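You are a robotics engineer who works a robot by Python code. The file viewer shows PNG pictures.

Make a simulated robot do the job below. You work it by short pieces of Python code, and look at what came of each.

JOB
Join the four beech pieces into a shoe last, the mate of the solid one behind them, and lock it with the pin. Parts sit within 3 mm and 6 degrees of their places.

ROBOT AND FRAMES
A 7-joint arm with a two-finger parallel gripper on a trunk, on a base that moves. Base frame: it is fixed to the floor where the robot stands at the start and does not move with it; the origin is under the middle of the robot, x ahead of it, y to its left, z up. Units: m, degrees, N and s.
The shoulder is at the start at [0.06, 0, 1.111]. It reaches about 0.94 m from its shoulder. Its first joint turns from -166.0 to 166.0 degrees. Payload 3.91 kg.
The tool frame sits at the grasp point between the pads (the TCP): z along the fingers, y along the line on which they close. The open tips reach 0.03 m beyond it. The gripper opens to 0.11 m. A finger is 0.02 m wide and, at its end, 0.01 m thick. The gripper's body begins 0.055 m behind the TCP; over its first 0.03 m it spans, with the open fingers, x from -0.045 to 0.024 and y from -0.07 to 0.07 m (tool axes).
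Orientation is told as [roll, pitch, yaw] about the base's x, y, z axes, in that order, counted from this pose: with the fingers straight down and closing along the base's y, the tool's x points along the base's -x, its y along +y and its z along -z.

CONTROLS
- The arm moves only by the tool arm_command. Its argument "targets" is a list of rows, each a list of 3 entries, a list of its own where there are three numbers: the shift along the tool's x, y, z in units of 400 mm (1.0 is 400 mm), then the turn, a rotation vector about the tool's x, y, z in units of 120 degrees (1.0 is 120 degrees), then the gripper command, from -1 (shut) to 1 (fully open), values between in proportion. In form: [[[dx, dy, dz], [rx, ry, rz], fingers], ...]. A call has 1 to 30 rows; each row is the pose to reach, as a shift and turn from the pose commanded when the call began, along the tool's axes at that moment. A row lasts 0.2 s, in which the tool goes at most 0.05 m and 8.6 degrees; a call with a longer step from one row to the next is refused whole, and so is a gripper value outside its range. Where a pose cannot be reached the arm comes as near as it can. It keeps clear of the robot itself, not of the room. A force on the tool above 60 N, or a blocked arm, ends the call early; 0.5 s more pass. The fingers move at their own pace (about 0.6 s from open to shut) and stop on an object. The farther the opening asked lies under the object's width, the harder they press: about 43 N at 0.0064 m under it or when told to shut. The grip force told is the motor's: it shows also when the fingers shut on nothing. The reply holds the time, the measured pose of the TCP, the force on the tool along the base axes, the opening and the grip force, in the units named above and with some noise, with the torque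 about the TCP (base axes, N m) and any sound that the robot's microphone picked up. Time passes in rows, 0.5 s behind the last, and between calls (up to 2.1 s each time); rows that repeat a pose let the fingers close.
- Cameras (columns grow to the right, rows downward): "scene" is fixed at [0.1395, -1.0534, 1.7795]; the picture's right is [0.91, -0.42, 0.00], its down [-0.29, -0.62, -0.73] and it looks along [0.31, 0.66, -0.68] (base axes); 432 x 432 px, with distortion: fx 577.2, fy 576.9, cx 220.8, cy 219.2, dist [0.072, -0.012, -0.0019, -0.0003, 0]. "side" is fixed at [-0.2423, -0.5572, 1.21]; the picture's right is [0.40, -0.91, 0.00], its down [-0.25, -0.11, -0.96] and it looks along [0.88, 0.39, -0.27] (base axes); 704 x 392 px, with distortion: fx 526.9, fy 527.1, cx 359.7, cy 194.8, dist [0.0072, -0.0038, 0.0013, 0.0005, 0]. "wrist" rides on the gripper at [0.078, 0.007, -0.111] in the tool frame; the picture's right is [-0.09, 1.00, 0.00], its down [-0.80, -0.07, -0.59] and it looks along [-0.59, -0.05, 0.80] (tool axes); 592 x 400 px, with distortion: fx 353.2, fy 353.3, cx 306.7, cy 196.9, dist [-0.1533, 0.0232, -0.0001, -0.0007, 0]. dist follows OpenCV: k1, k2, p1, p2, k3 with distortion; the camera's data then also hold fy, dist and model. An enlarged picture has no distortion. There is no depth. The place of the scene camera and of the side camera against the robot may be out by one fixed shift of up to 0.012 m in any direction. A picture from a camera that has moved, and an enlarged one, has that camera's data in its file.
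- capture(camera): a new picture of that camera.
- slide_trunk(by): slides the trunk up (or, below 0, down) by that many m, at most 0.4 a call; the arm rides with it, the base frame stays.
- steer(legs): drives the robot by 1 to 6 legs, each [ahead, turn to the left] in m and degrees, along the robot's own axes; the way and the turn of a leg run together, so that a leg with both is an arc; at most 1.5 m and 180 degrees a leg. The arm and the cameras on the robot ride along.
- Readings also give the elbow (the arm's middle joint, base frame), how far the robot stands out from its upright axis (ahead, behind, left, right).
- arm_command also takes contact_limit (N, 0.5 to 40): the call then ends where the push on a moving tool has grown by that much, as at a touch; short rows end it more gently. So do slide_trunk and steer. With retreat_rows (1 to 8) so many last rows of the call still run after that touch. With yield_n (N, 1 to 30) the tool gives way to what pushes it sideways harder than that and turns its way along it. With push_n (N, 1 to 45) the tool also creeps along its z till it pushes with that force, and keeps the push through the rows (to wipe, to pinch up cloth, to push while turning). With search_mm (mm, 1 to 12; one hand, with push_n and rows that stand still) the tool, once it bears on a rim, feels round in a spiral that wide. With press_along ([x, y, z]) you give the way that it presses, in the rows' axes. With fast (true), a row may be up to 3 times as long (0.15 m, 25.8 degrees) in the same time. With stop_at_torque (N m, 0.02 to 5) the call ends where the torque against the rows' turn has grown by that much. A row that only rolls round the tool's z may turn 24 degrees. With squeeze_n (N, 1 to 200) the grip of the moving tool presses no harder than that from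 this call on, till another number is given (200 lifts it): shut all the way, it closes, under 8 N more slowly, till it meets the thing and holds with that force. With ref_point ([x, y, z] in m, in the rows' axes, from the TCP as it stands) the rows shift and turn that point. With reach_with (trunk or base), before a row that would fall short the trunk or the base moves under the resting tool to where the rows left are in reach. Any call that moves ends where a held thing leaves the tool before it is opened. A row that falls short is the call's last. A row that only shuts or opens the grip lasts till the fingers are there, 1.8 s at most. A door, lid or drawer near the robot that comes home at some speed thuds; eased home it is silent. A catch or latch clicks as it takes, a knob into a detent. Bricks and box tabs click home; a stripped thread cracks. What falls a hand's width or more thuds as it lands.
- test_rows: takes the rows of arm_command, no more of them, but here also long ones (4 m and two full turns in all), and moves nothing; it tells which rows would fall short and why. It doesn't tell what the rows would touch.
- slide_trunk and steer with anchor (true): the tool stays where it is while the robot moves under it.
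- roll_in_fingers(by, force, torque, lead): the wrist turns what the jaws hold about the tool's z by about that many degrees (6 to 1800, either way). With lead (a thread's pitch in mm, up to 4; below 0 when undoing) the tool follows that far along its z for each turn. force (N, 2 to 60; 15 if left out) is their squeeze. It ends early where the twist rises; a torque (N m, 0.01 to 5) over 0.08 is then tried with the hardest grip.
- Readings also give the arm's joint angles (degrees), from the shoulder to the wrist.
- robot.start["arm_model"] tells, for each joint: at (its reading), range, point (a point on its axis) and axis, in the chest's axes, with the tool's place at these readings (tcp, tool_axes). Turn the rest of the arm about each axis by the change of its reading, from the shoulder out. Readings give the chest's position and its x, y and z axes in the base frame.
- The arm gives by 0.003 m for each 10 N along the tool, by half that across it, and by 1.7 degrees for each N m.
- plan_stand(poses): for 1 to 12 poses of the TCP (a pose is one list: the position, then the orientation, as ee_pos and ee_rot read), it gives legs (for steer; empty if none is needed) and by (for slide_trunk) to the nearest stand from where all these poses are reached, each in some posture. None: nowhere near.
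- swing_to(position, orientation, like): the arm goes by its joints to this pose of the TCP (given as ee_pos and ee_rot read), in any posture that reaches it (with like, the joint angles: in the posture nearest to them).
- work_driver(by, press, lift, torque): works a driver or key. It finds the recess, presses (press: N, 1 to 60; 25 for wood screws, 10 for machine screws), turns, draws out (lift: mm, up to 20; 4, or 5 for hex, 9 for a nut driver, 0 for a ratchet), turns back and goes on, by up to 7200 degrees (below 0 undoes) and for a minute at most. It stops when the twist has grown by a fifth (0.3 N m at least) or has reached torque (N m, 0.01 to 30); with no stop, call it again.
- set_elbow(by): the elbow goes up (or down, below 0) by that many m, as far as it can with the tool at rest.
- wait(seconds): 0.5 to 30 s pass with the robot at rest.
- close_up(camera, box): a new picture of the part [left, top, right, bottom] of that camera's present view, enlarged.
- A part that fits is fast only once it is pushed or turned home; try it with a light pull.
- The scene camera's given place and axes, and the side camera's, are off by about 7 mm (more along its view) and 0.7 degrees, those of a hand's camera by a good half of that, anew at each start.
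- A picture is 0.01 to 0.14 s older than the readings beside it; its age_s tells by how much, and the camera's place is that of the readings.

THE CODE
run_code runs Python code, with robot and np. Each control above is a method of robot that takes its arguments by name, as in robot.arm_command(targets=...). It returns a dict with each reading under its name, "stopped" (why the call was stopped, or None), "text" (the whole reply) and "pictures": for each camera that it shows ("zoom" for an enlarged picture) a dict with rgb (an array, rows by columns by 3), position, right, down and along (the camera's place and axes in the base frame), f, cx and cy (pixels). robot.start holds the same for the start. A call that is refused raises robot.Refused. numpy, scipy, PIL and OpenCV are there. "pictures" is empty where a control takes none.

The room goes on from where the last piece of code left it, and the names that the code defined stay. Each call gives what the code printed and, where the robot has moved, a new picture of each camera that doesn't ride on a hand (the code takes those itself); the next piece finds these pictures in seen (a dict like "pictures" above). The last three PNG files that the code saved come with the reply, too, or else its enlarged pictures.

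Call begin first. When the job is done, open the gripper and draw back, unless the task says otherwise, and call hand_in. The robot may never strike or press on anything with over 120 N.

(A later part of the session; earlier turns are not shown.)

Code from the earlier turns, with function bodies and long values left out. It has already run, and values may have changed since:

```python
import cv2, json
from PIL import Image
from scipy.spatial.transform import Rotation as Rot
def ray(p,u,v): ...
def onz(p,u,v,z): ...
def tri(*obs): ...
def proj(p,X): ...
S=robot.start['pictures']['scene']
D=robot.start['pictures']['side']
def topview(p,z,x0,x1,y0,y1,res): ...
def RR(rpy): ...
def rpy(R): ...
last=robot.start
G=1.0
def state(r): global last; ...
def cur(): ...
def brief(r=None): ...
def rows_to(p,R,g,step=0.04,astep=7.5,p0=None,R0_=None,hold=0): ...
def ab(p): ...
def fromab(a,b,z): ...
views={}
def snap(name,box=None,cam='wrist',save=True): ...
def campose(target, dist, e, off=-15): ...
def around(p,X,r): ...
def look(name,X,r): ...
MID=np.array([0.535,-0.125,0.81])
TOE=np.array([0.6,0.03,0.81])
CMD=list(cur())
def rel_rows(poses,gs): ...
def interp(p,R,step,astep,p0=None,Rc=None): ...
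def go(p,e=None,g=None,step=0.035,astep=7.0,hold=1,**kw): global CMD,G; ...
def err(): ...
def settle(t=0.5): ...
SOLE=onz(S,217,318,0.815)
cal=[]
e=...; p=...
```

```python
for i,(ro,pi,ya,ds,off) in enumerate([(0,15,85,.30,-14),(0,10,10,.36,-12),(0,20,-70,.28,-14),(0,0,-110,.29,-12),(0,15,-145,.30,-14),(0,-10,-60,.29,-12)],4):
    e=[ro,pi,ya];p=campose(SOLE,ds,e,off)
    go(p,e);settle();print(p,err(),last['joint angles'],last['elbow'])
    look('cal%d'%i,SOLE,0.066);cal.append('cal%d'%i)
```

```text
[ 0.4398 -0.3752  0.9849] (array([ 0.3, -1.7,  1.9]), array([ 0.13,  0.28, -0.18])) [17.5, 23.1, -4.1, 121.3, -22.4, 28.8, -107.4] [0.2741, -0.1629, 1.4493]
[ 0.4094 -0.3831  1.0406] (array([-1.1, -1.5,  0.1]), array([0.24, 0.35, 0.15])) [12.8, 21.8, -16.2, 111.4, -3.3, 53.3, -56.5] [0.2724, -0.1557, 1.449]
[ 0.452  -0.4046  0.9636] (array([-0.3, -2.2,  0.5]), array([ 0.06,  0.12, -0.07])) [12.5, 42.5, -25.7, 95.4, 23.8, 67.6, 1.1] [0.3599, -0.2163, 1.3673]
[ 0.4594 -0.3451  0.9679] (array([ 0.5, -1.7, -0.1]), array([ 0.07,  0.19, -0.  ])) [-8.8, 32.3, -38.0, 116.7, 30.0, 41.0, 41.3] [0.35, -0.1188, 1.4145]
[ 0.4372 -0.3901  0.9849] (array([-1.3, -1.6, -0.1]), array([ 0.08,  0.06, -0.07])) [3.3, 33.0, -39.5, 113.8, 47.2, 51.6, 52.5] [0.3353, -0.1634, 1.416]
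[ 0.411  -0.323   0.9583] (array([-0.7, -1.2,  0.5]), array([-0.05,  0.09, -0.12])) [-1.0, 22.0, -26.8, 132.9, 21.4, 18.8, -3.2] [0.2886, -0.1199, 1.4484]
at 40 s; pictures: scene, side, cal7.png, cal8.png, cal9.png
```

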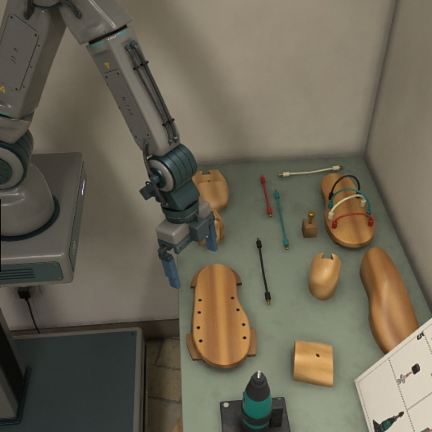

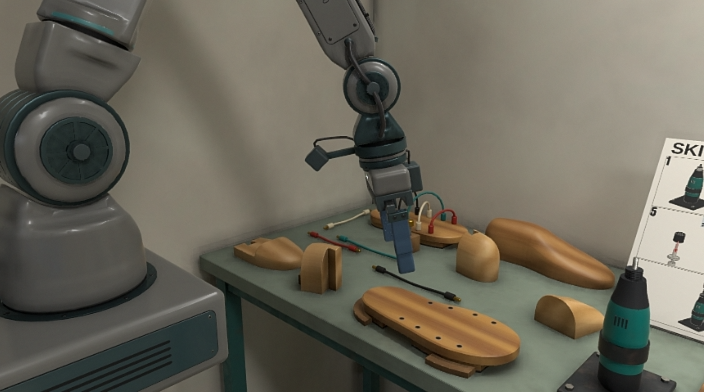

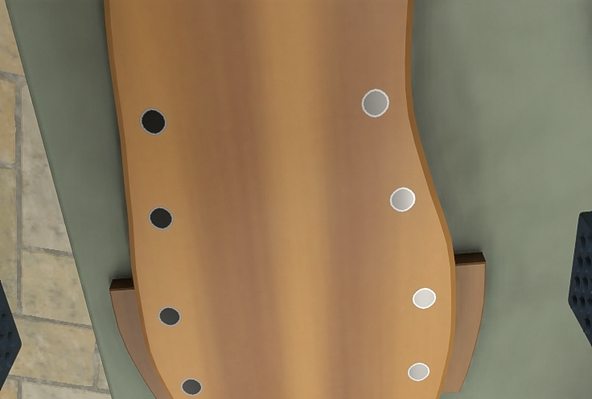

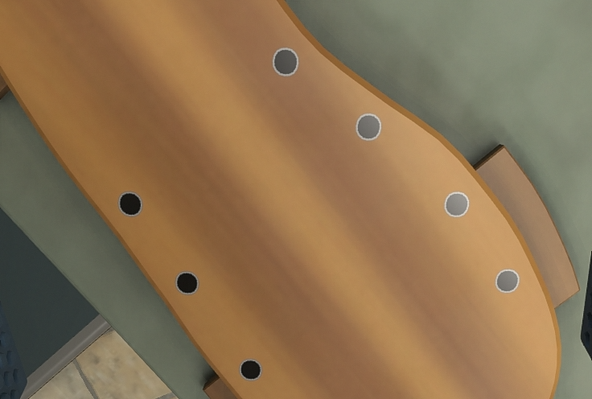

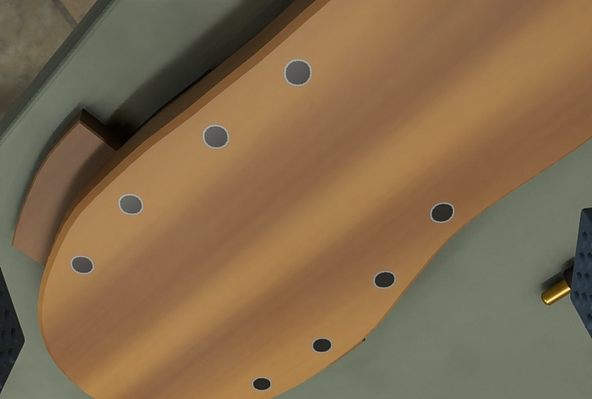

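```python
from scipy.optimize import least_squares
def blobs(p):
    im=p['rgb'].astype(float);m=((im[...,0]-im[...,2])<28).astype(np.uint8)
    n,lab,st,ce=cv2.connectedComponentsWithStats(m);out=[]
    for i in range(1,n):
        x,y,w,h,a=st[i]
        if 150<a<1100 and 0.6<w/h<1.6 and a/(w*h)>0.68 and x>0 and y>0 and x+w<592 and y+h<400: out.append(ce[i])
    return out
ref=[onz(views['cal7'],u,v,0.815) for u,v in blobs(views['cal7'])];print(np.array(ref))
obs=[]
for n in cal:
    p=views[n];b=blobs(p)
    for u,v in b:
        X=onz(p,u,v,0.815);d=[np.linalg.norm(X-r) for r in ref];k=int(np.argmin(d))
        if d[k]<0.014: obs.append((n,k,u,v))
    print(n,len(b),sum(o[0]==n for o in obs))
def corr(p,x):
    # x: translation (cam frame), rotvec (cam frame)
    q=dict(p);M=np.stack([p['right'],p['down'],p['along']],1)
    U,_,Vt=np.linalg.svd(M);M=U@Vt
    q['position']=np.array(p['position'])+M@x[:3];M2=M@Rot.from_rotvec(x[3:6]).as_matrix()
    q['right'],q['down'],q['along']=M2.T;return q
def res(x):
    P=x[6:].reshape(-1,3);out=[]
    cs={n:corr(views[n],x) for n in cal}
    for n,k,u,v in obs:
        c=cs[n];z=np.dot(P[k]-c['position'],c['along'])
        out+=list((proj(c,P[k])[0]-[u,v])*z/c['f']*1000)
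    return np.array(out)
x0=np.r_[np.zeros(6),np.ravel(ref)]
s=least_squares(res,x0,x_scale=1e-3);print('rms mm',np.sqrt(np.mean(s.fun**2)));print(s.x[:3]*1000,np.degrees(s.x[3:6]));print(s.x[6:].reshape(-1,3))
cov=np.linalg.inv(s.jac.T@s.jac)*np.mean(s.fun**2);print(np.sqrt(np.diag(cov))[:9]*1000)
rr=s.fun.reshape(-1,2)
for n in cal: print(n,rr[[o[0]==n for o in obs]].mean(0),rr[[o[0]==n for o in obs]].std(0))
HE=s.x[:6].copy()
```

```text
[[ 0.4804 -0.3606  0.815 ]
 [ 0.4126 -0.3356  0.815 ]
 [ 0.4768 -0.3952  0.815 ]
 [ 0.3975 -0.366   0.815 ]
 [ 0.4705 -0.4355  0.815 ]
 [ 0.38   -0.4022  0.815 ]
 [ 0.4572 -0.4665  0.815 ]
 [ 0.3714 -0.4349  0.815 ]]
cal0 8 8
cal1 8 8
cal2 6 6
cal3 7 7
cal4 7 7
cal5 7 7
cal6 7 7
cal7 8 8
cal8 7 7
cal9 8 8
rms mm 0.49073512111331713
[1.5873 2.2401 1.6568] [ 0.5382 -0.1521  0.3008]
[[ 0.4827 -0.3573  0.8282]
 [ 0.4188 -0.3334  0.8285]
 [ 0.4792 -0.39    0.8281]
 [ 0.4045 -0.362   0.8285]
 [ 0.4731 -0.4281  0.8279]
 [ 0.3878 -0.3961  0.8284]
 [ 0.4603 -0.4574  0.8278]
 [ 0.3794 -0.4272  0.8277]]
[0.7216 1.526  4.3886 2.5519 2.7968 8.1253 0.6625 0.5805 0.7772]
cal0 [0.2129 0.0996] [0.0429 0.0448]
cal1 [ 0.462  -0.1517] [0.0384 0.1184]
cal2 [ 0.0752 -0.3526] [0.1258 0.091 ]
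cal3 [ 0.0434 -0.2643] [0.0922 0.1435]
cal4 [0.1053 0.6077] [0.0403 0.112 ]
cal5 [-0.03   -0.0955] [0.1095 0.0283]
cal6 [-0.1112  0.4277] [0.2446 0.196 ]
cal7 [ 0.8426 -0.093 ] [0.0763 0.1235]
cal8 [-0.3656 -0.7664] [0.0326 0.0704]
cal9 [-1.2606  0.4889] [0.1122 0.2039]
at 40 s; pictures: none, as the robot has not moved
```

```python
def res2(x):
    P=x[6:30].reshape(-1,3);Dv=x[30:].reshape(-1,6);out=[]
    cs={n:corr(corr(views[n],x),Dv[i]) for i,n in enumerate(cal)}
    for n,k,u,v in obs:
        c=cs[n];out+=list((proj(c,P[k])[0]-[u,v])/0.15)
    out+=list((Dv/np.array([.0005]*3+[np.radians(.1)]*3)).ravel())
    out+=list(x[:6]/np.array([.003]*3+[np.radians(.35)]*3))
    return np.array(out)
s2=least_squares(res2,np.r_[s.x,np.zeros(6*len(cal))],x_scale=1e-3)
print(np.sqrt(np.mean(s2.fun[:2*len(obs)]**2)),s2.x[:3]*1000,np.degrees(s2.x[3:6]));print(s2.x[6:30].reshape(-1,3))
cov=np.linalg.inv(s2.jac.T@s2.jac);sd=np.sqrt(np.diag(cov));print(sd[:3]*1000,np.degrees(sd[3:6]),sd[6:9]*1000)
Dv=s2.x[30:].reshape(-1,6);print(np.c_[Dv[:,:3]*1000,np.degrees(Dv[:,3:])].round(2))
HE=s2.x[:6].copy();HOLES=s2.x[6:30].reshape(-1,3).copy()
def C(n):
    p=views[n] if isinstance(n,str) else n
    return corr(p,HE) if p['cam']=='wrist' else p
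m1,m2=C('mid1'),C('mid2')
for nm,a,b in [('low tip A',(317,95),(310,127)),('low tip B',(353,177),(350,195)),('tall tip B',(75,319),(33,311)),('tall neck B',(123,267),(50,267))]:
    print(nm,tri((m1,*a),(m2,*b)))
```

```text
0.24065820138829025 [ 0.8917  0.4296 -1.0555] [0.0285 0.017  0.1765]
[[ 0.4829 -0.357   0.829 ]
 [ 0.4186 -0.3331  0.829 ]
 [ 0.4795 -0.3899  0.829 ]
 [ 0.4043 -0.362   0.8289]
 [ 0.4734 -0.4283  0.8289]
 [ 0.3876 -0.3964  0.8289]
 [ 0.4607 -0.4578  0.8289]
 [ 0.3793 -0.4275  0.8289]]
[0.412  0.674  1.8653] [0.0543 0.1108 0.1656] [0.3719 0.3294 1.0562]
[[ 0.13  0.2  -0.15 -0.01  0.04 -0.02]
 [ 0.17  0.03  0.05  0.01  0.05  0.04]
 [ 0.14  0.08 -0.88  0.02 -0.01  0.  ]
 [ 0.03 -0.18  0.34  0.02 -0.03  0.02]
 [-0.05  0.35 -0.35 -0.05  0.01  0.03]
 [-0.04 -0.28  0.08  0.06 -0.02 -0.07]
 [-0.08 -0.06  1.29 -0.04  0.01  0.02]
 [ 0.56 -0.24  0.22 -0.03  0.08 -0.01]
 [-0.12 -0.4  -0.04  0.1  -0.03 -0.  ]
 [-0.73  0.53 -0.59 -0.06 -0.08 -0.01]]
low tip A (array([ 0.5101, -0.1056,  0.8198]), [0.0002022414969438341, 0.0002022414969437147])
low tip B (array([ 0.5339, -0.1056,  0.8206]), [0.00018008318273041328, 0.00018008318273062752])
tall tip B (array([ 0.5348, -0.1791,  0.8736]), [8.1749332090822e-05, 8.174933209086152e-05])
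tall neck B (array([ 0.529, -0.162,  0.878]), [4.004397432900544e-05, 4.0043974328949535e-05])
at 40 s; pictures: none, as the robot has not moved
```

```python
def look(name,X,r,save=True):
    p=snap(name+'_f',save=False)
    return snap(name,around(C(p),X,r),save=save)
HEEL=np.array([0.705,-0.375,0.83]);PIN=np.array([0.7595,-0.229,0.84]);CAP=np.array([0.57,-0.555,0.81])
go([0.55,-0.33,1.02],[0,0,-80])
e=[0,20,-110];p=campose(HEEL,0.26,e,-15);print(p)
print(robot.test_rows(targets=rel_rows([(p,RR(e))],[1]))['text'])
go(p,e);settle();brief()
look('heel1',HEEL,0.052)
e=[0,0,-140];p=campose(HEEL,0.27,e,-10);print(p)
go(p,e);settle();brief()
look('heel2',HEEL,0.055)
e=[0,0,-40];p=campose(HEEL,0.27,e,-12);print(p)
go(p,e);settle();brief()
look('heel3',HEEL,0.055)
```

```text
[ 0.6962 -0.4025  0.9588]
every row is in reach
{'clock': 43.8, 'ee_pos': [0.6948, -0.4044, 0.9587], 'ee_rot': [-0.2, 20.0, -110.1], 'force': [0.3, 0.2, -0.3], 'ft_torque': [0.01, 0.0, 0.01], 'opening': 0.1101, 'finger_force': 0.0, 'stopped': None, 'joint angles': [6.6, 63.6, -26.5, 53.0, 43.0, 79.0, 55.5], 'elbow': [0.4405, -0.2259, 1.2495]}
[ 0.7394 -0.3506  0.9606]
{'clock': 46.1, 'ee_pos': [0.7373, -0.3522, 0.959], 'ee_rot': [-0.1, -0.1, -140.2], 'force': [-0.2, 0.6, 0.3], 'ft_torque': [-0.06, 0.01, 0.01], 'opening': 0.1101, 'finger_force': 0.0, 'stopped': None, 'joint angles': [-11.2, 64.7, -41.7, 55.7, 39.4, 71.7, 95.6], 'elbow': [0.4792, -0.1313, 1.2479]}
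[ 0.681  -0.3514  0.9647]
{'clock': 50.2, 'ee_pos': [0.6798, -0.3531, 0.9626], 'ee_rot': [-0.3, 0.2, -40.0], 'force': [0.3, -0.5, 0.9], 'ft_torque': [0.02, 0.04, 0.02], 'opening': 0.1101, 'finger_force': 0.1, 'stopped': None, 'joint angles': [-4.2, 51.8, -22.8, 73.2, 20.5, 59.2, -1.6], 'elbow': [0.4353, -0.1533, 1.3181]}
at 50 s; pictures: scene, side, heel1.png, heel2.png, heel3.png
```

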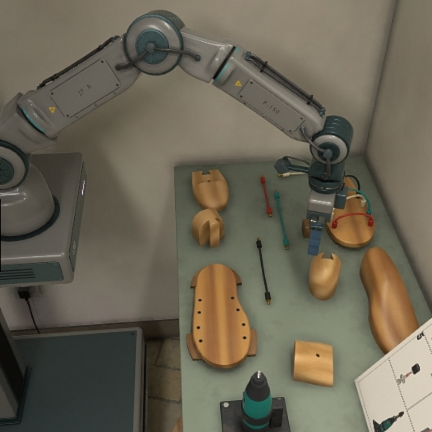

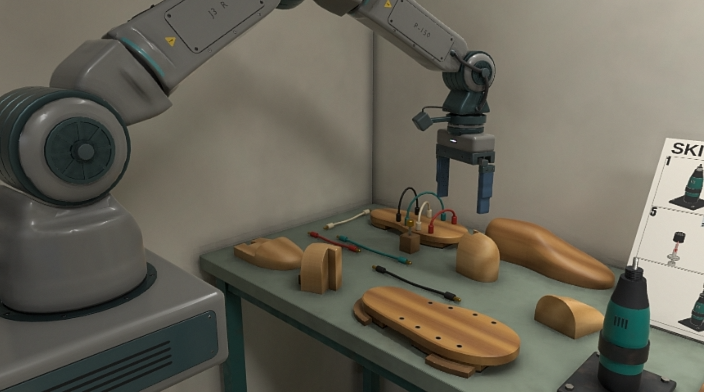

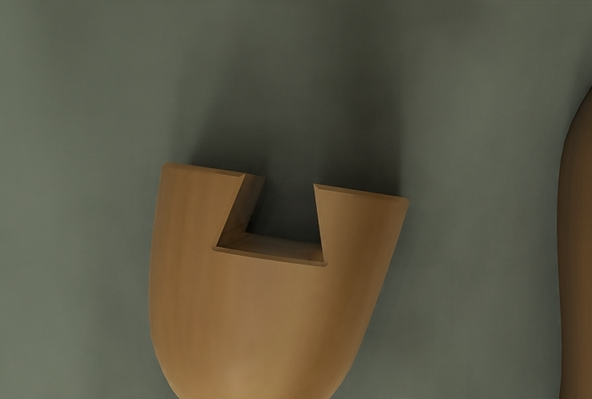

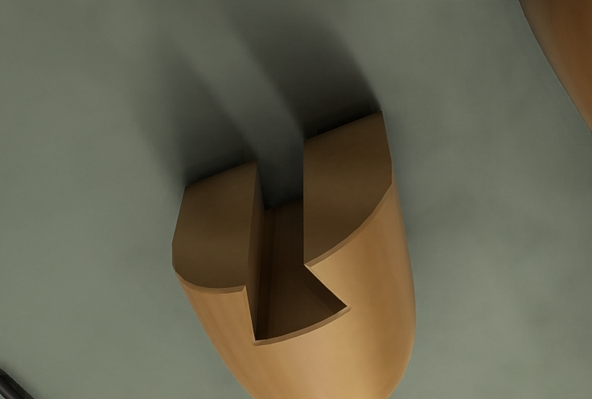

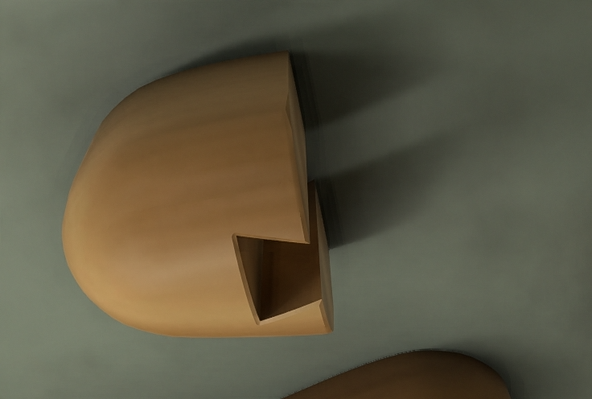

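```python
h1,h2,h3=C('heel1'),C('heel2'),C('heel3')
print('neck near top',tri((h1,245,174),(h2,246,286),(h3,310,243)))
print('neck far top',tri((h1,314,184),(h2,304,265),(h3,321,301)))
print('root near top',tri((h1,217,247),(h2,255,340),(h3,237,236)))
print('root far top',tri((h1,323,261),(h2,346,306),(h3,260,320)))
print('bottom near corner',tri((h2,185,186),(h3,289,52)))
print('bottom near neck',tri((h2,256,161),(h3,314,181)))
e=[0,0,-40];p=campose(PIN,0.25,e,-12);print(p)
go(p,e);settle();brief()
look('pin1',PIN,0.04)
e=[0,20,-110];p=campose(PIN,0.25,e,-15);print(p)
go(p,e);settle();brief()
look('pin2',PIN,0.04)
look('pin2w',PIN,0.09)
```

```text
neck near top (array([ 0.6992, -0.364 ,  0.8761]), [0.000908010060972974, 0.0003270789833170292, 0.0008213378385268097])
neck far top (array([ 0.7123, -0.3726,  0.8766]), [0.0009284214504345017, 0.0003340658683002287, 0.0011967593211315644])
root near top (array([ 0.6859, -0.3755,  0.8742]), [0.0007362394563088618, 0.00023358679033247038, 0.0009309409273639708])
root far top (array([ 0.7069, -0.3891,  0.8728]), [0.00096907123668546, 0.00022261120901269577, 0.001088555933304759])
bottom near corner (array([ 0.6786, -0.3508,  0.7999]), [0.0005550909278620791, 0.0005550909278620764])
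bottom near neck (array([ 0.7058, -0.364 ,  0.8205]), [0.004068734762290417, 0.004068734762290336])
[ 0.7413 -0.2113  0.9565]
{'clock': 52.0, 'ee_pos': [0.741, -0.2121, 0.9562], 'ee_rot': [-0.3, 0.2, -40.0], 'force': [-0.1, -0.1, -0.1], 'ft_torque': [0.0, 0.0, 0.0], 'opening': 0.1101, 'finger_force': 0.1, 'stopped': None, 'joint angles': [-18.3, 53.2, -23.2, 72.0, 21.4, 59.2, 12.1], 'elbow': [0.4552, -0.0746, 1.3098]}
[ 0.7503 -0.2566  0.9588]
{'clock': 55.1, 'ee_pos': [0.7498, -0.2582, 0.959], 'ee_rot': [-0.1, 19.9, -110.2], 'force': [-0.1, 0.3, -0.6], 'ft_torque': [0.04, -0.03, 0.0], 'opening': 0.1101, 'finger_force': 0.1, 'stopped': None, 'joint angles': [-8.2, 57.7, -25.1, 65.2, 44.2, 69.4, 63.8], 'elbow': [0.4591, -0.1364, 1.2842]}
at 55 s; pictures: scene, side, pin1.png, pin2.png, pin2w.png
```

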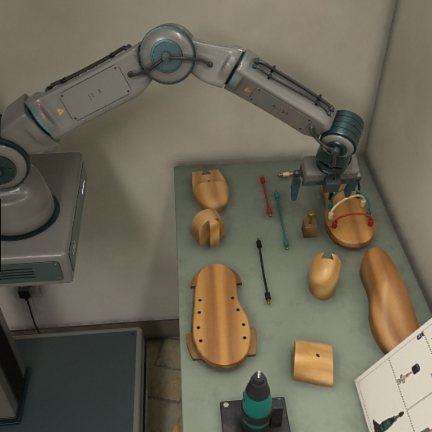

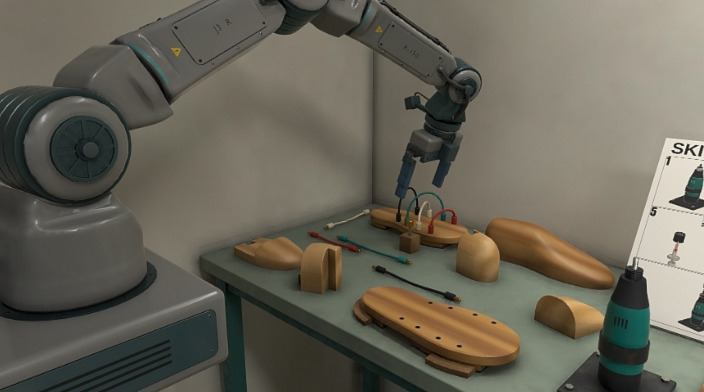

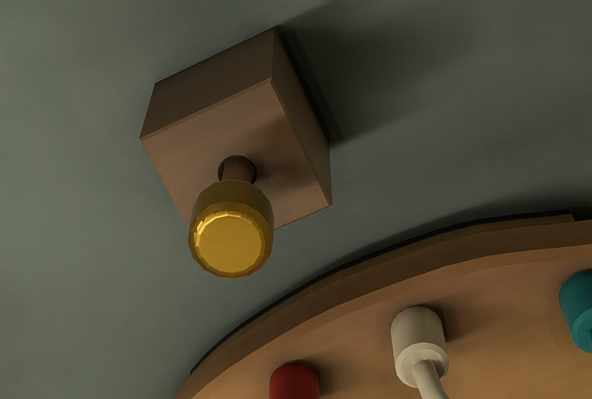

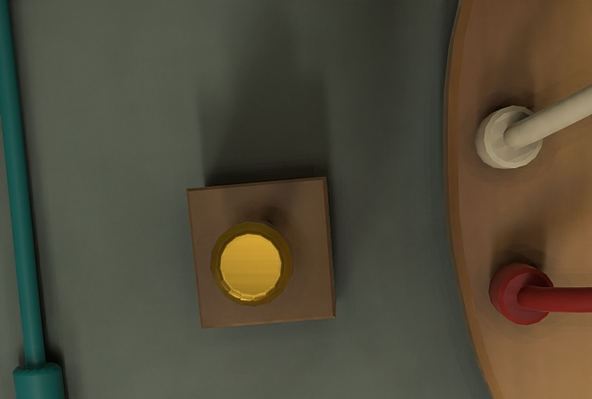

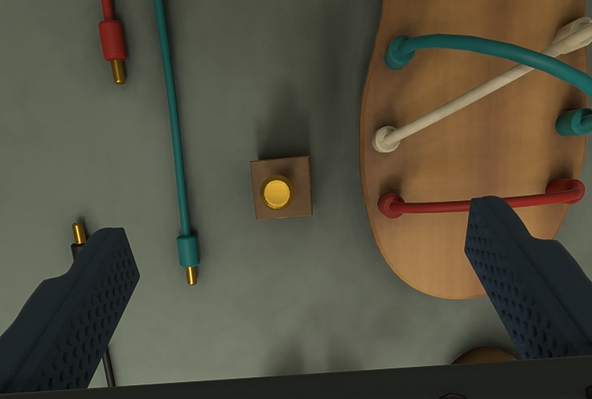

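```python
p1,p2=C('pin1'),C('pin2')
print('pin top',tri((p1,229,243),(p2,250,267)))
print('block top corners',tri((p1,139,137),(p2,201,328)),tri((p1,271,79),(p2,187,189)),tri((p1,332,206),(p2,327,177)))
o,d=ray(S,356,381);_,d2=ray(S,431,320);n=np.cross(d,d2)
for uv in [(665,138),(645,205),(630,258)]:
    o3,d3=ray(D,*uv);t=n@(o-o3)/(n@d3);X=o3+t*d3;print(X,ab(X))
X=onz(S,356,381,.8);print(X,ab(X))
go([0.58,-0.42,1.02],[0,0,-60])
e=[0,0,-60];p=campose(CAP,0.29,e,-10);print(p,ab(p))
go(p,e);settle();brief()
look('cap1',CAP,0.055)
```

```text
pin top (array([ 0.7473, -0.2352,  0.8656]), [0.00014703825492540432, 0.00014703825492528116])
block top corners (array([ 0.728 , -0.2438,  0.8315]), [0.00024732141683132185, 0.0002473214168312795]) (array([ 0.7388, -0.2156,  0.8326]), [0.00026820509311037324, 0.000268205093110437]) (array([ 0.7674, -0.2263,  0.8316]), [0.0002970131732719831, 0.0002970131732720922])
[ 0.7642 -0.669   1.0638] [ 0.9494 -0.3607]
[ 0.7082 -0.6492  0.96  ] [ 0.8901 -0.3617]
[ 0.6628 -0.635   0.8811] [ 0.8426 -0.3641]
[ 0.6251 -0.6181  0.8   ] [ 0.8013 -0.3614]
[ 0.5481 -0.5088  0.9585] [ 0.6911 -0.2859]
{'clock': 59.2, 'ee_pos': [0.5476, -0.5101, 0.9598], 'ee_rot': [-0.2, 0.4, -60.2], 'force': [0.5, -1.2, 0.3], 'ft_torque': [0.0, 0.03, 0.02], 'opening': 0.1101, 'finger_force': 0.1, 'stopped': None, 'joint angles': [12.1, 52.1, -26.9, 75.0, 24.5, 59.0, -2.9], 'elbow': [0.3925, -0.2347, 1.3187]}
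at 59 s; pictures: scene, side, cap1.png
```

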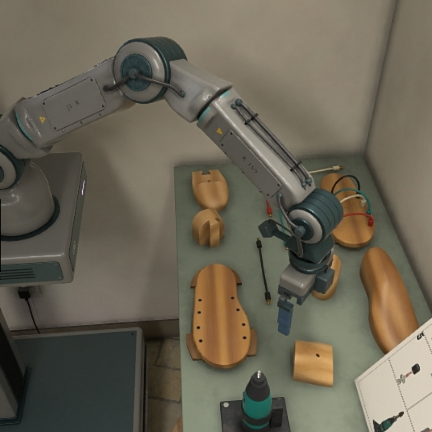

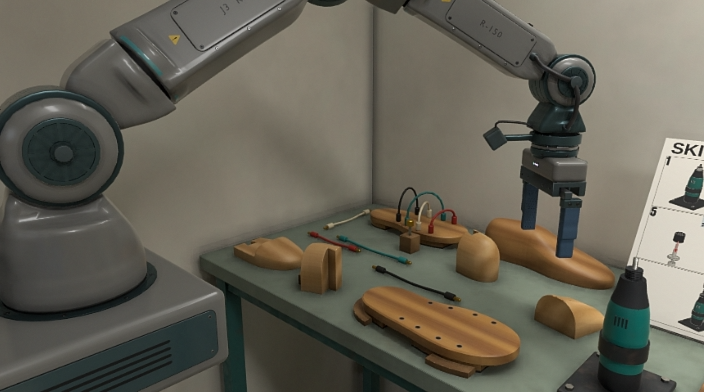

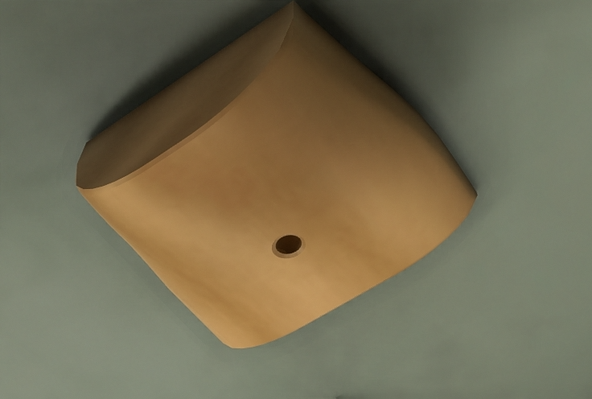

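```python
CAP=onz(C('cap1'),280,180,0.82);print(CAP)
e=[0,15,-110];p=campose(CAP,0.29,e,-15);print(p,ab(p))
print(robot.test_rows(targets=rel_rows([(p,RR(e))],[1]))['text'])
go(p,e);settle();brief()
look('cap2',CAP,0.06)
e=[0,0,-150];p=campose(CAP,0.30,e,-10);print(p,ab(p))
go(p,e);settle();brief()
look('cap3',CAP,0.06)
```

```text
[ 0.5607 -0.5455  0.82  ]
[ 0.5578 -0.5595  0.9806] [ 0.7179 -0.33  ]
every row is in reach
{'clock': 61.7, 'ee_pos': [0.5559, -0.5634, 0.9813], 'ee_rot': [-0.2, 15.2, -109.9], 'force': [-1.0, 0.1, -0.5], 'ft_torque': [0.02, 0.03, 0.04], 'opening': 0.1101, 'finger_force': 0.0, 'stopped': None, 'joint angles': [22.8, 64.2, -29.1, 47.5, 37.6, 84.4, 42.7], 'elbow': [0.3806, -0.3066, 1.2467]}
[ 0.6109 -0.5217  0.9775] [ 0.7544 -0.276 ]
{'clock': 64.2, 'ee_pos': [0.609, -0.5246, 0.9762], 'ee_rot': [-0.2, -0.1, -150.1], 'force': [-1.3, 1.0, 0.4], 'ft_torque': [-0.02, 0.01, -0.02], 'opening': 0.1101, 'finger_force': 0.1, 'stopped': None, 'joint angles': [6.3, 63.0, -42.4, 56.7, 38.9, 72.7, 87.0], 'elbow': [0.4333, -0.2297, 1.2604]}
at 64 s; pictures: scene, side, cap2.png, cap3.png
```

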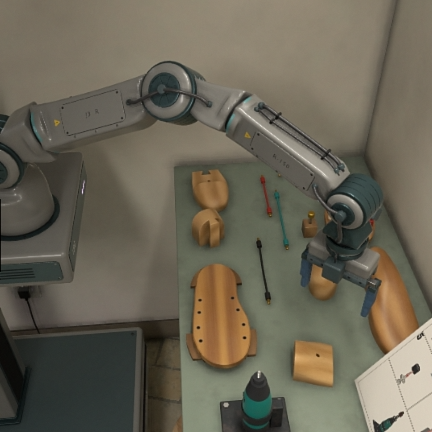

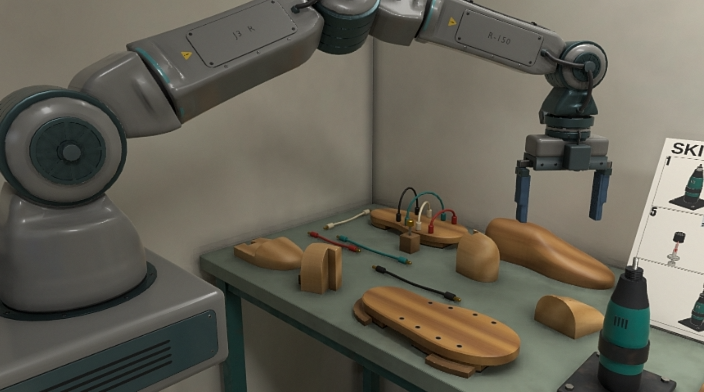

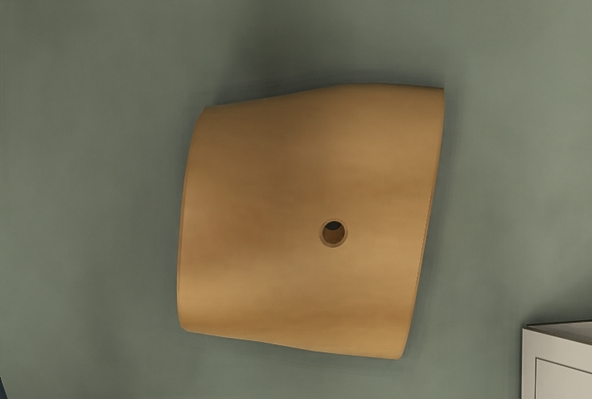

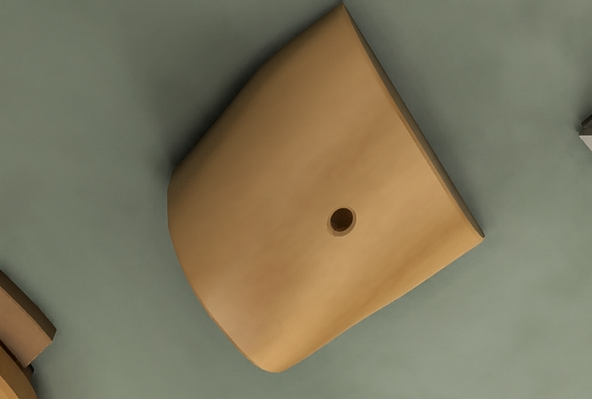

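```python
def rect(p,c,yaw,z,hw=0.075,hh=0.055,res=0.0002,grid=0.01,gain=1.0):
    # image right = direction yaw, image up = yaw+90
    u=np.array([np.cos(np.radians(yaw)),np.sin(np.radians(yaw)),0]);v=np.array([-u[1],u[0],0])
    U,V=np.meshgrid(np.arange(-hw,hw,res),np.arange(hh,-hh,-res))
    P=np.array([c[0],c[1],z])+U.reshape(-1,1)*u+V.reshape(-1,1)*v
    uv=proj(p,P).astype(np.float32).reshape(*U.shape,2)
    im=cv2.remap(p['rgb'],uv[...,0],uv[...,1],cv2.INTER_CUBIC)
    im=np.clip(im*gain,0,255).astype(np.uint8)
    if grid:
        for a in np.arange(-np.floor(hw/grid),np.floor(hw/grid)+1)*grid:
            for b in np.arange(-np.floor(hh/grid),np.floor(hh/grid)+1)*grid:
                x=int(round((a+hw)/res));y=int(round((hh-b)/res))
                cv2.drawMarker(im,(x,y),(0,255,255) if abs(a)>1e-6 or abs(b)>1e-6 else (255,0,0),cv2.MARKER_CROSS,5,1)
    return im
def sv(n,im): Image.fromarray(im).save(n+'.png')
t1,tg=C('toe1'),C('toe1g')
ZS=0.8205
pts={'back near':(t1,425,55),'back far':(t1,450,292),'hole':(tg,46,243),'root near':(tg,182,137),'root far':(tg,197,270),'neck near':(tg,275,146),'neck far':(tg,284,230)}
T={k:onz(p,u,v,ZS) for k,(p,u,v) in pts.items()}
for k in T: print(k,T[k])
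d=T['back far']-T['back near'];yawT=np.degrees(np.arctan2(d[1],d[0]))-90;print(yawT)
print('neck w',np.linalg.norm(T['neck near']-T['neck far']),'root w',np.linalg.norm(T['root near']-T['root far']))
cT=(T['neck near']+T['neck far'])/2
uT=np.array([np.cos(np.radians(yawT)),np.sin(np.radians(yawT)),0])
sv('a',rect(t1,cT+uT*0.06,yawT,ZS,gain=1.3))
print('cap hole',tri((C('cap1'),289,246),(C('cap2'),333,233),(C('cap3'),342,221)))
c1,c2,c3=C('cap1'),C('cap2'),C('cap3')
print(tri((c1,477,195),(c2,444,88),(c3,343,4)),tri((c1,294,1),(c3,172,177)))
K=[onz(c1,294,1,.8),onz(c1,87,143,.8),onz(c1,477,195,.8),onz(c3,343,4,.8),onz(c3,485,237,.8)];print(np.array(K))
d=K[0]-K[1];yawC=np.degrees(np.arctan2(d[1],d[0]))-90;print(yawC);d=K[3]-K[4];print(np.degrees(np.arctan2(d[1],d[0]))-90)
sv('b',rect(c2,[.563,-.547],yawC,0.805,gain=1.2))
sv('c',rect(m1,[.522,-.1406],90,0.8205,gain=1.3))
```

```text
back near [0.5766 0.0852 0.8205]
back far [0.644  0.0655 0.8205]
hole [0.6014 0.0316 0.8205]
root near [0.5953 0.0622 0.8205]
root far [0.6179 0.0552 0.8205]
neck near [0.604  0.0769 0.8205]
neck far [0.6183 0.0728 0.8205]
-106.31852978037679
neck w 0.014888916918748852 root w 0.023711003147259782
cap hole (array([ 0.5685, -0.5559,  0.8339]), [0.0003702924795694993, 0.0007854799601907776, 0.0007427857987720127])
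(array([ 0.6181, -0.5331,  0.8032]), [0.00044866399125049767, 0.0008046324886432402, 0.0005880277740496686]) (array([ 0.5462, -0.5062,  0.8038]), [0.0008336137657601217, 0.0008336137657600497])
[[ 0.5469 -0.5064  0.8   ]
 [ 0.5097 -0.5665  0.8   ]
 [ 0.6188 -0.5342  0.8   ]
 [ 0.6173 -0.5341  0.8   ]
 [ 0.5686 -0.6129  0.8   ]]
-31.76038273235659
-31.712388610432782
at 64 s; pictures: a.png, b.png, c.png
```

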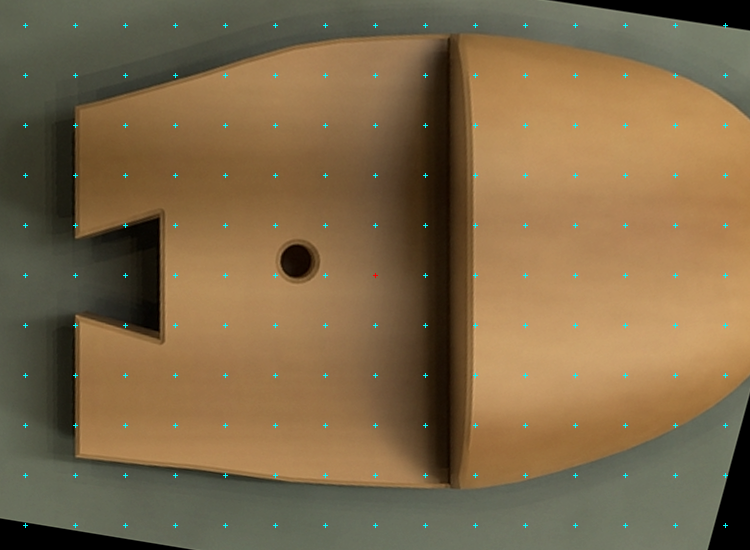

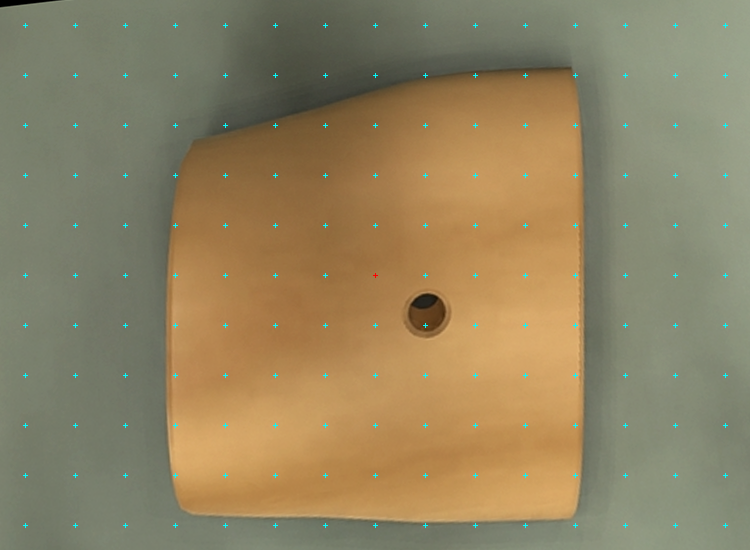

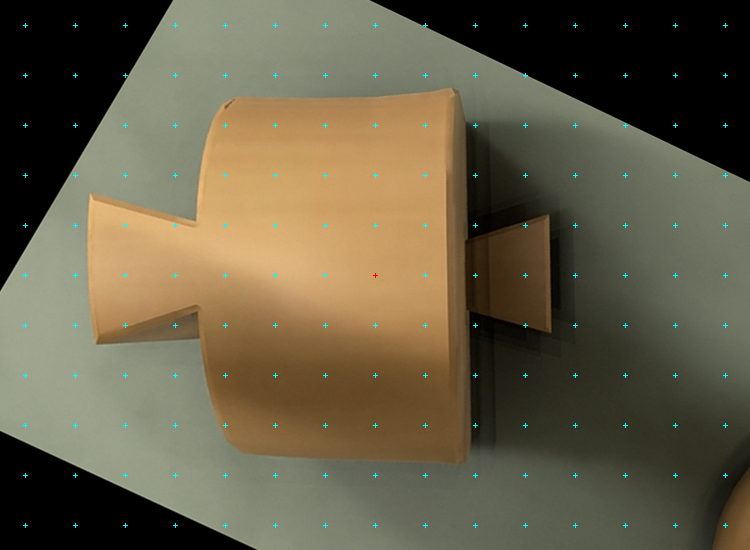

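```python
go([0.58,-0.35,1.02],[0,0,-90])
go([0.56,-0.05,1.0],[0,0,-20]);settle()
def toolpose(p):
    # precise tool pose from the (uncorrected) camera data of a wrist picture
    M=np.stack([p['right'],p['down'],p['along']],1);U,_,Vt=np.linalg.svd(M);M=U@Vt
    R=M@CAM_R.T;return np.array(p['position'])-R@CAM_T,R
Ms=[];Ts=[]
for n in cal+['heel1','heel2','heel3','cap1','cap2','cap3','pin1','pin2']:
    p=views[n];R=RR(p['ee'][1]);Ms.append(R.T@np.stack([p['right'],p['down'],p['along']],1));Ts.append(R.T@(p['position']-p['ee'][0]))
CAM_R=Rot.from_matrix(np.array(Ms)).mean().as_matrix();CAM_T=np.mean(Ts,0);print(CAM_R,CAM_T,np.std(Ts,0))
ims=[]
for g in (1.0,0.0):
    go(CMD[0],None,g,hold=4);op=last['opening'];print(op)
    f=snap('fg',save=False);tp,tR=toolpose(f)
    for sgn in (-1,1):
        X=tp+tR@np.array([0.0,sgn*op/2,0.025])
        z=C(snap('fz%d_%d'%(g,sgn),around(C(f),X,0.018),save=False));im=np.clip(z['rgb']*1.8,0,255).astype(np.uint8)
        for x in (-.01,.01):
            for zz in (0.03,0.0):
                uv=proj(z,tp+tR@np.array([x,sgn*op/2,zz]))[0];cv2.drawMarker(im,tuple(int(round(a)) for a in uv),(255,0,0),cv2.MARKER_CROSS,11,1)
        ims.append(im)
sv('a',np.vstack([np.hstack(ims[:2]),np.hstack(ims[2:])]))
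go(CMD[0],None,1.0,hold=3)
```

```text
[[-0.0882 -0.8008 -0.5925]
 [ 0.9961 -0.071  -0.0524]
 [-0.0001 -0.5948  0.8039]] [ 0.0783  0.0069 -0.111 ] [0.0011 0.001  0.001 ]
0.1101
0.055
at 74 s; pictures: scene, side, a.png
```

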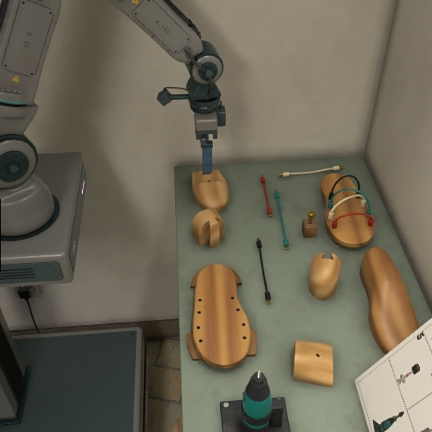

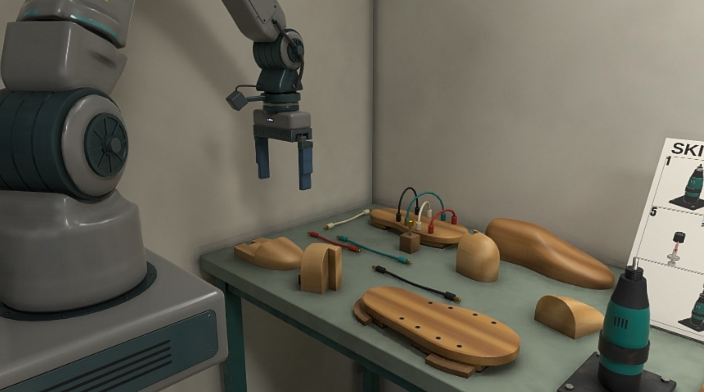

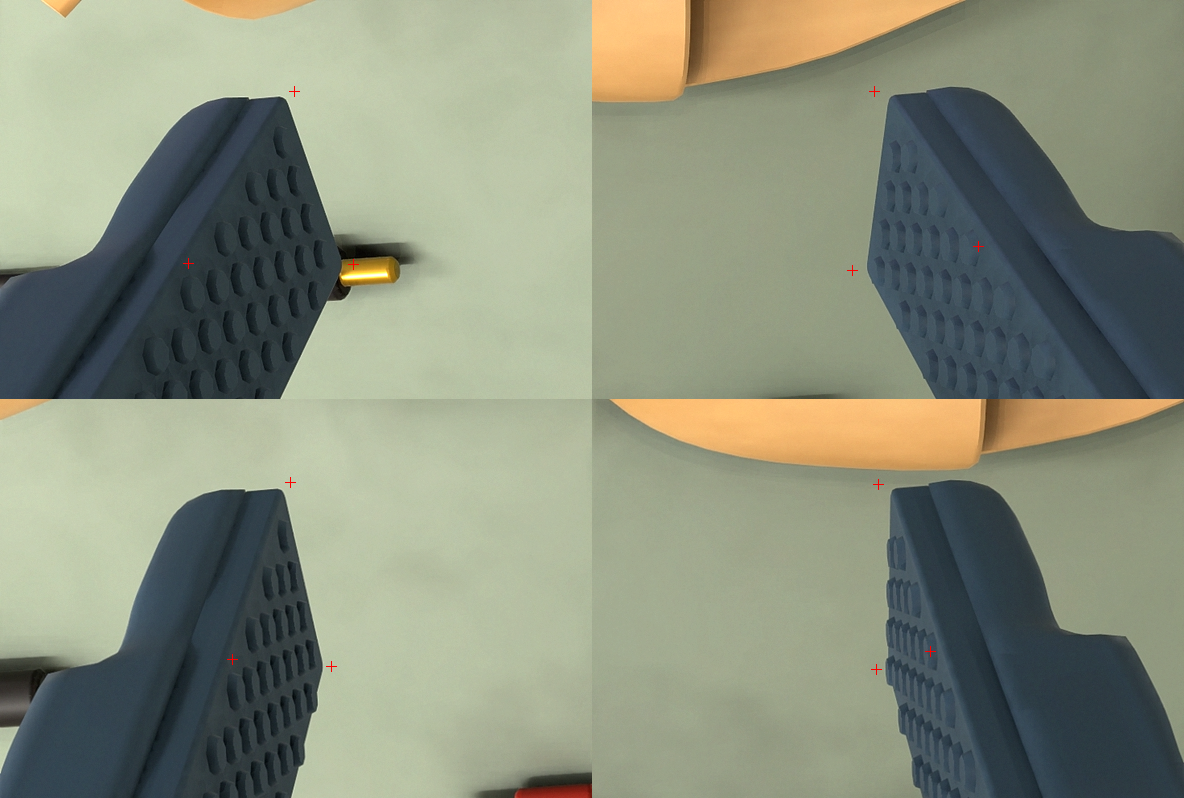

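```python
for n,p in views.items():
    if n.endswith('_f') or p['cam']!='wrist': continue
    tp,tR=toolpose(p);print(n,((tp-p['ee'][0])*1000).round(1),Rot.from_matrix(tR@RR(p['ee'][1]).T).as_rotvec(degrees=True).round(2))
```

```text
v1 [ 0.5 -0.5  1.5] [ 0.05 -0.08 -0.05]
mid1 [ 0.4  0.9 -1.3] [-0.01  0.09  0.14]
toe1 [-0.4  0.2 -0.5] [-0.06  0.1   0.09]
toe1g [-0.4  0.2 -0.5] [-0.06  0.1   0.09]
mid2 [-0.4  0.2 -0.5] [-0.06  0.1   0.09]
cal0 [0.3 1.  0.6] [-0.1   0.02 -0.14]
cal1 [-0.4  0.8  0.3] [ 0.01 -0.01 -0.02]
cal2 [ 1.6  1.2 -0.6] [-0.01  0.07  0.03]
cal3 [-0.6  0.4 -0.2] [-0.09 -0.13  0.08]
cal4 [-0.8  0.  -2.2] [-0.11 -0.01  0.13]
cal5 [0.4 0.4 0.9] [ 0.1  -0.09 -0.06]
cal6 [-0.9  1.2  1.4] [0.02 0.04 0.08]
cal7 [-2.4  0.4  0.5] [ 0.13  0.01 -0.02]
cal8 [-0.5 -0.9  0.2] [-0.08  0.13  0.01]
cal9 [ 0.6 -0.2 -0.7] [0.04 0.07 0.03]
heel1 [ 0.2 -0.5 -0.5] [ 0.13  0.05 -0.05]
heel2 [ 1.2 -0.3  0.2] [ 0.03 -0.03  0.09]
heel3 [-0.7 -2.   1.2] [ 0.04 -0.08 -0.08]
pin1 [ 0.2 -1.3 -0.6] [ 0.14 -0.08 -0.13]
pin2 [-0.1 -0.2 -1. ] [-0.04 -0.1  -0.03]
pin2w [-0.1 -0.2 -1. ] [-0.04 -0.1  -0.03]
cap1 [-0.3 -0.1 -0.2] [-0.03 -0.01 -0.04]
cap2 [ 1.4  2.4 -1.1] [-0.13  0.09 -0.05]
cap3 [1.2 1.1 2.1] [-0.08  0.06  0.19]
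fg [ 0.  -0.8  1.1] [0.07 0.04 0.05]
fz1_-1 [ 0.  -0.8  1.1] [0.07 0.04 0.05]
fz1_1 [ 0.  -0.8  1.1] [0.07 0.04 0.05]
fz0_-1 [ 0.  -0.8  1.1] [0.07 0.04 0.05]
fz0_1 [ 0.  -0.8  1.1] [0.07 0.04 0.05]
at 74 s; pictures: none, as the robot has not moved
```

```python
spec=[(0,20,-20,.28,-14),(0,0,-20,.30,-12),(0,18,30,.28,-14),(0,0,60,.30,-12),(0,15,85,.30,-14),(0,10,10,.36,-12),(0,20,-70,.28,-14),(0,0,-110,.29,-12),(0,15,-145,.30,-14),(0,-10,-60,.29,-12)]
cmds={n:(campose(SOLE,s_[3],list(s_[:3]),s_[4]),RR(list(s_[:3]))) for n,s_ in zip(cal,spec)}
def withpose(p,tp,tR):
    q=dict(p);q['position']=tp+tR@CAM_T;q['right'],q['down'],q['along']=(tR@CAM_R).T;return q
def mix(n,w):
    ps=[toolpose(views[n]),(views[n]['ee'][0],RR(views[n]['ee'][1])),cmds[n]]
    return sum(wi*p[0] for wi,p in zip(w,ps)),Rot.from_matrix(np.array([p[1] for p in ps])).mean(weights=np.array(w)+1e-9).as_matrix()
for w in [(1,0,0),(0,1,0),(0,0,1),(.5,.5,0),(.5,0,.5),(1/3,1/3,1/3)]:
    vv={n:withpose(views[n],*mix(n,w)) for n in cal}
    def res(x):
        P=x[6:].reshape(-1,3);out=[];cs={n:corr(vv[n],x) for n in cal}
        for n,k,u,v in obs:
            c=cs[n];z=np.dot(P[k]-c['position'],c['along']);out+=list((proj(c,P[k])[0]-[u,v])*z/c['f']*1000)
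        return np.array(out)
    s_=least_squares(res,np.r_[HE,HOLES.ravel()],x_scale=1e-3);print(w,np.sqrt(np.mean(s_.fun**2)),s_.x[:3]*1000,np.degrees(s_.x[3:6]),s_.x[8])
```

```text
(1, 0, 0) 0.4907351209960358 [1.5873 2.2401 1.6568] [ 0.5382 -0.1521  0.3008] 0.8281869668177355
(0, 1, 0) 0.6393219483132697 [ 0.9391  2.7955 -7.418 ] [ 0.1041 -0.293   1.5589] 0.829752936953891
(0, 0, 1) 0.44126025053638984 [-3.9354 -4.4686 17.595 ] [0.0483 0.7421 1.4394] 0.8254131957884212
(0.5, 0.5, 0) 0.38537397946301866 [ 1.2571  2.4791 -2.7948] [ 0.3148 -0.2264  0.951 ] 0.8289595351932083
(0.5, 0, 0.5) 0.3128113531818077 [-1.1725 -1.0857  9.4775] [0.2954 0.2826 0.8535] 0.8268173765246727
(0.3333333333333333, 0.3333333333333333, 0.3333333333333333) 0.2584259380038957 [-0.494   0.1393  3.9712] [0.223  0.0871 1.1056] 0.8277833092174712
at 74 s; pictures: none, as the robot has not moved
```

```python
dp=np.mean([(mix(n,(.5,.5,0))[0]-cmds[n][0]) for n in cal],0);dr=np.mean([Rot.from_matrix(mix(n,(.5,.5,0))[1]@cmds[n][1].T).as_rotvec() for n in cal],0);print(dp*1000,np.degrees(dr))
# my estimate of the commanded pose was off by one rigid transform: correct it
c0=np.mean([cmds[n][0] for n in cal],0);dR=Rot.from_rotvec(dr).as_matrix()
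CMD=[c0+dp+dR@(CMD[0]-c0),dR@CMD[1]]
def snap(name,box=None,cam='wrist',save=True):
    if box is None: p=robot.capture(camera=cam)['pictures'][cam]
    else: p=robot.close_up(camera=cam,box=[int(b) for b in box])['pictures']['zoom']
    p=dict(p);p['ee']=(np.array(last['ee_pos']),np.array(last['ee_rot']));p['box']=box;p['cam']=cam;p['cmd']=(CMD[0].copy(),CMD[1].copy())
    views[name]=p
    if save: Image.fromarray(p['rgb']).save(name+'.png')
    return p
def best(p):
    ps=[toolpose(p),(p['ee'][0],RR(p['ee'][1]))]
    if 'cmd' in p: ps.append(p['cmd'])
    return np.mean([q[0] for q in ps],0),Rot.from_matrix(np.array([q[1] for q in ps])).mean().as_matrix()
def C(n):
    p=views[n] if isinstance(n,str) else n
    if p['cam']!='wrist': return p
    tp,tR=best(p);q=corr(withpose(p,tp,tR),HE);q['tool']=(tp,tR);return q
def dirs(yaw):
    u=np.array([np.cos(np.radians(yaw)),np.sin(np.radians(yaw)),0]);return u,np.array([-u[1],u[0],0])
uT,vT=dirs(yawT)
gT=cT+uT*0.073+vT*0.003;print(gT,ab(gT))
go([0.57,-0.02,0.98],[0,0,yawT+180])
go([gT[0],gT[1],0.90]);settle();brief();print(err())
snap('toe2_f');z=C(look('toe2',gT,0.06,save=False))
sv('a',rect(z,gT,yawT,ZS,gain=1.2))
```

```text
[-0.8787 -1.695   0.3521] [ 0.0132  0.2208 -0.0926]
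[0.5935 0.004  0.8205] [0.5549 0.2106]
{'clock': 78.5, 'ee_pos': [0.594, 0.0048, 0.8993], 'ee_rot': [0.0, -0.1, 73.6], 'force': [-0.3, -0.6, -0.1], 'ft_torque': [0.0, 0.0, -0.01], 'opening': 0.11, 'finger_force': 0.1, 'stopped': None, 'joint angles': [-22.8, 37.4, 5.0, 113.2, -6.0, 29.7, -62.0], 'elbow': [0.3896, -0.0337, 1.3908]}
(array([ 0.5,  0.8, -0.7]), array([ 0.1 , -0.03, -0.08]))
at 78 s; pictures: scene, side, toe2_f.png, a.png
```

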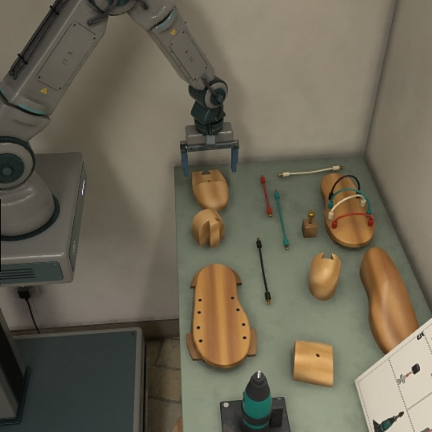

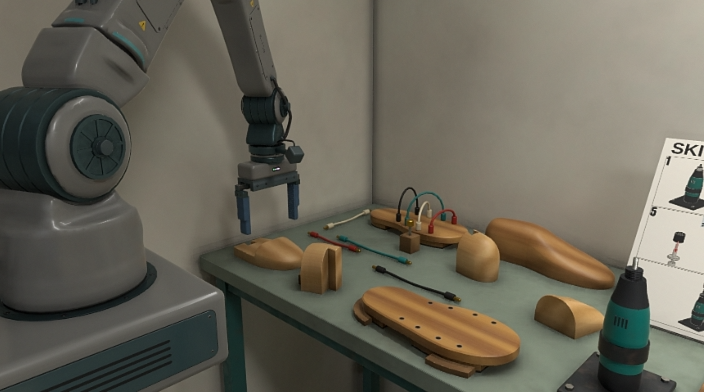

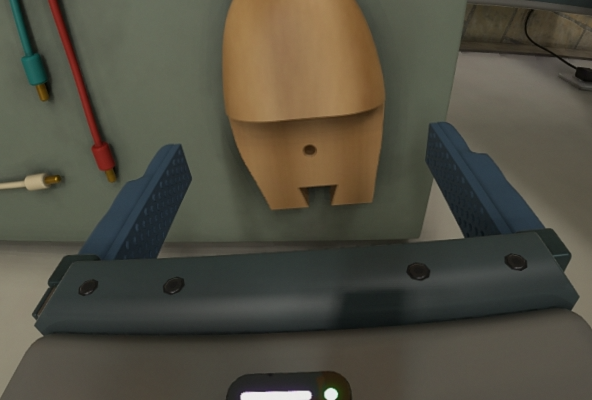

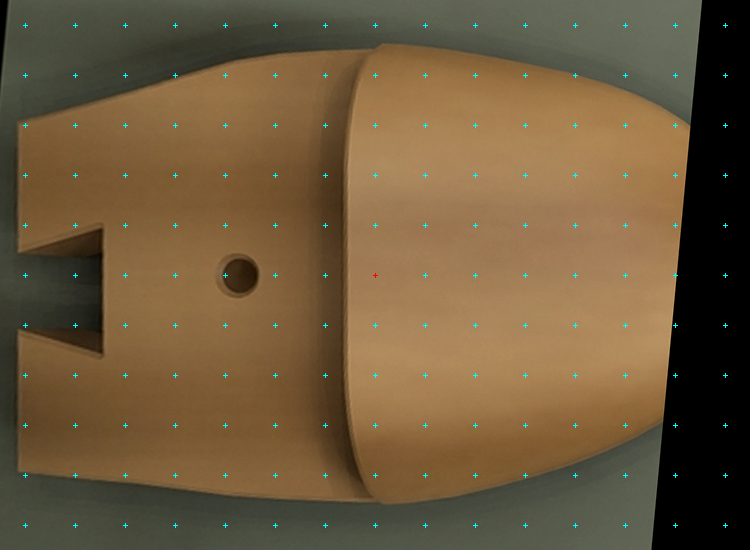

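```python
go([gT[0],gT[1],0.86])
r=go([gT[0],gT[1],0.835],contact_limit=4);brief()
r=go(CMD[0],None,0.75,hold=1)
r=go(CMD[0],None,-1,hold=6,squeeze_n=35);brief()
snap('toe3_f');look('toe3',gT,0.06)
```

```text
{'clock': 80.8, 'ee_pos': [0.5924, 0.0055, 0.8346], 'ee_rot': [0.0, -0.1, 73.6], 'force': [-0.4, 0.4, -0.6], 'ft_torque': [0.0, -0.03, -0.02], 'opening': 0.11, 'finger_force': 0.1, 'stopped': None, 'joint angles': [-23.7, 45.8, 3.9, 112.1, -7.3, 22.3, -60.8], 'elbow': [0.4271, -0.0279, 1.3503]}
{'clock': 83.3, 'ee_pos': [0.5925, 0.0056, 0.8344], 'ee_rot': [0.0, 0.0, 73.6], 'force': [-0.5, 0.4, -0.8], 'ft_torque': [0.0, 0.01, 0.03], 'opening': 0.0906, 'finger_force': 34.1, 'stopped': None, 'joint angles': [-23.8, 45.8, 3.9, 112.0, -7.3, 22.3, -60.7], 'elbow': [0.4259, -0.0278, 1.3513]}
at 83 s; pictures: scene, side, toe3_f.png, toe3.png
```

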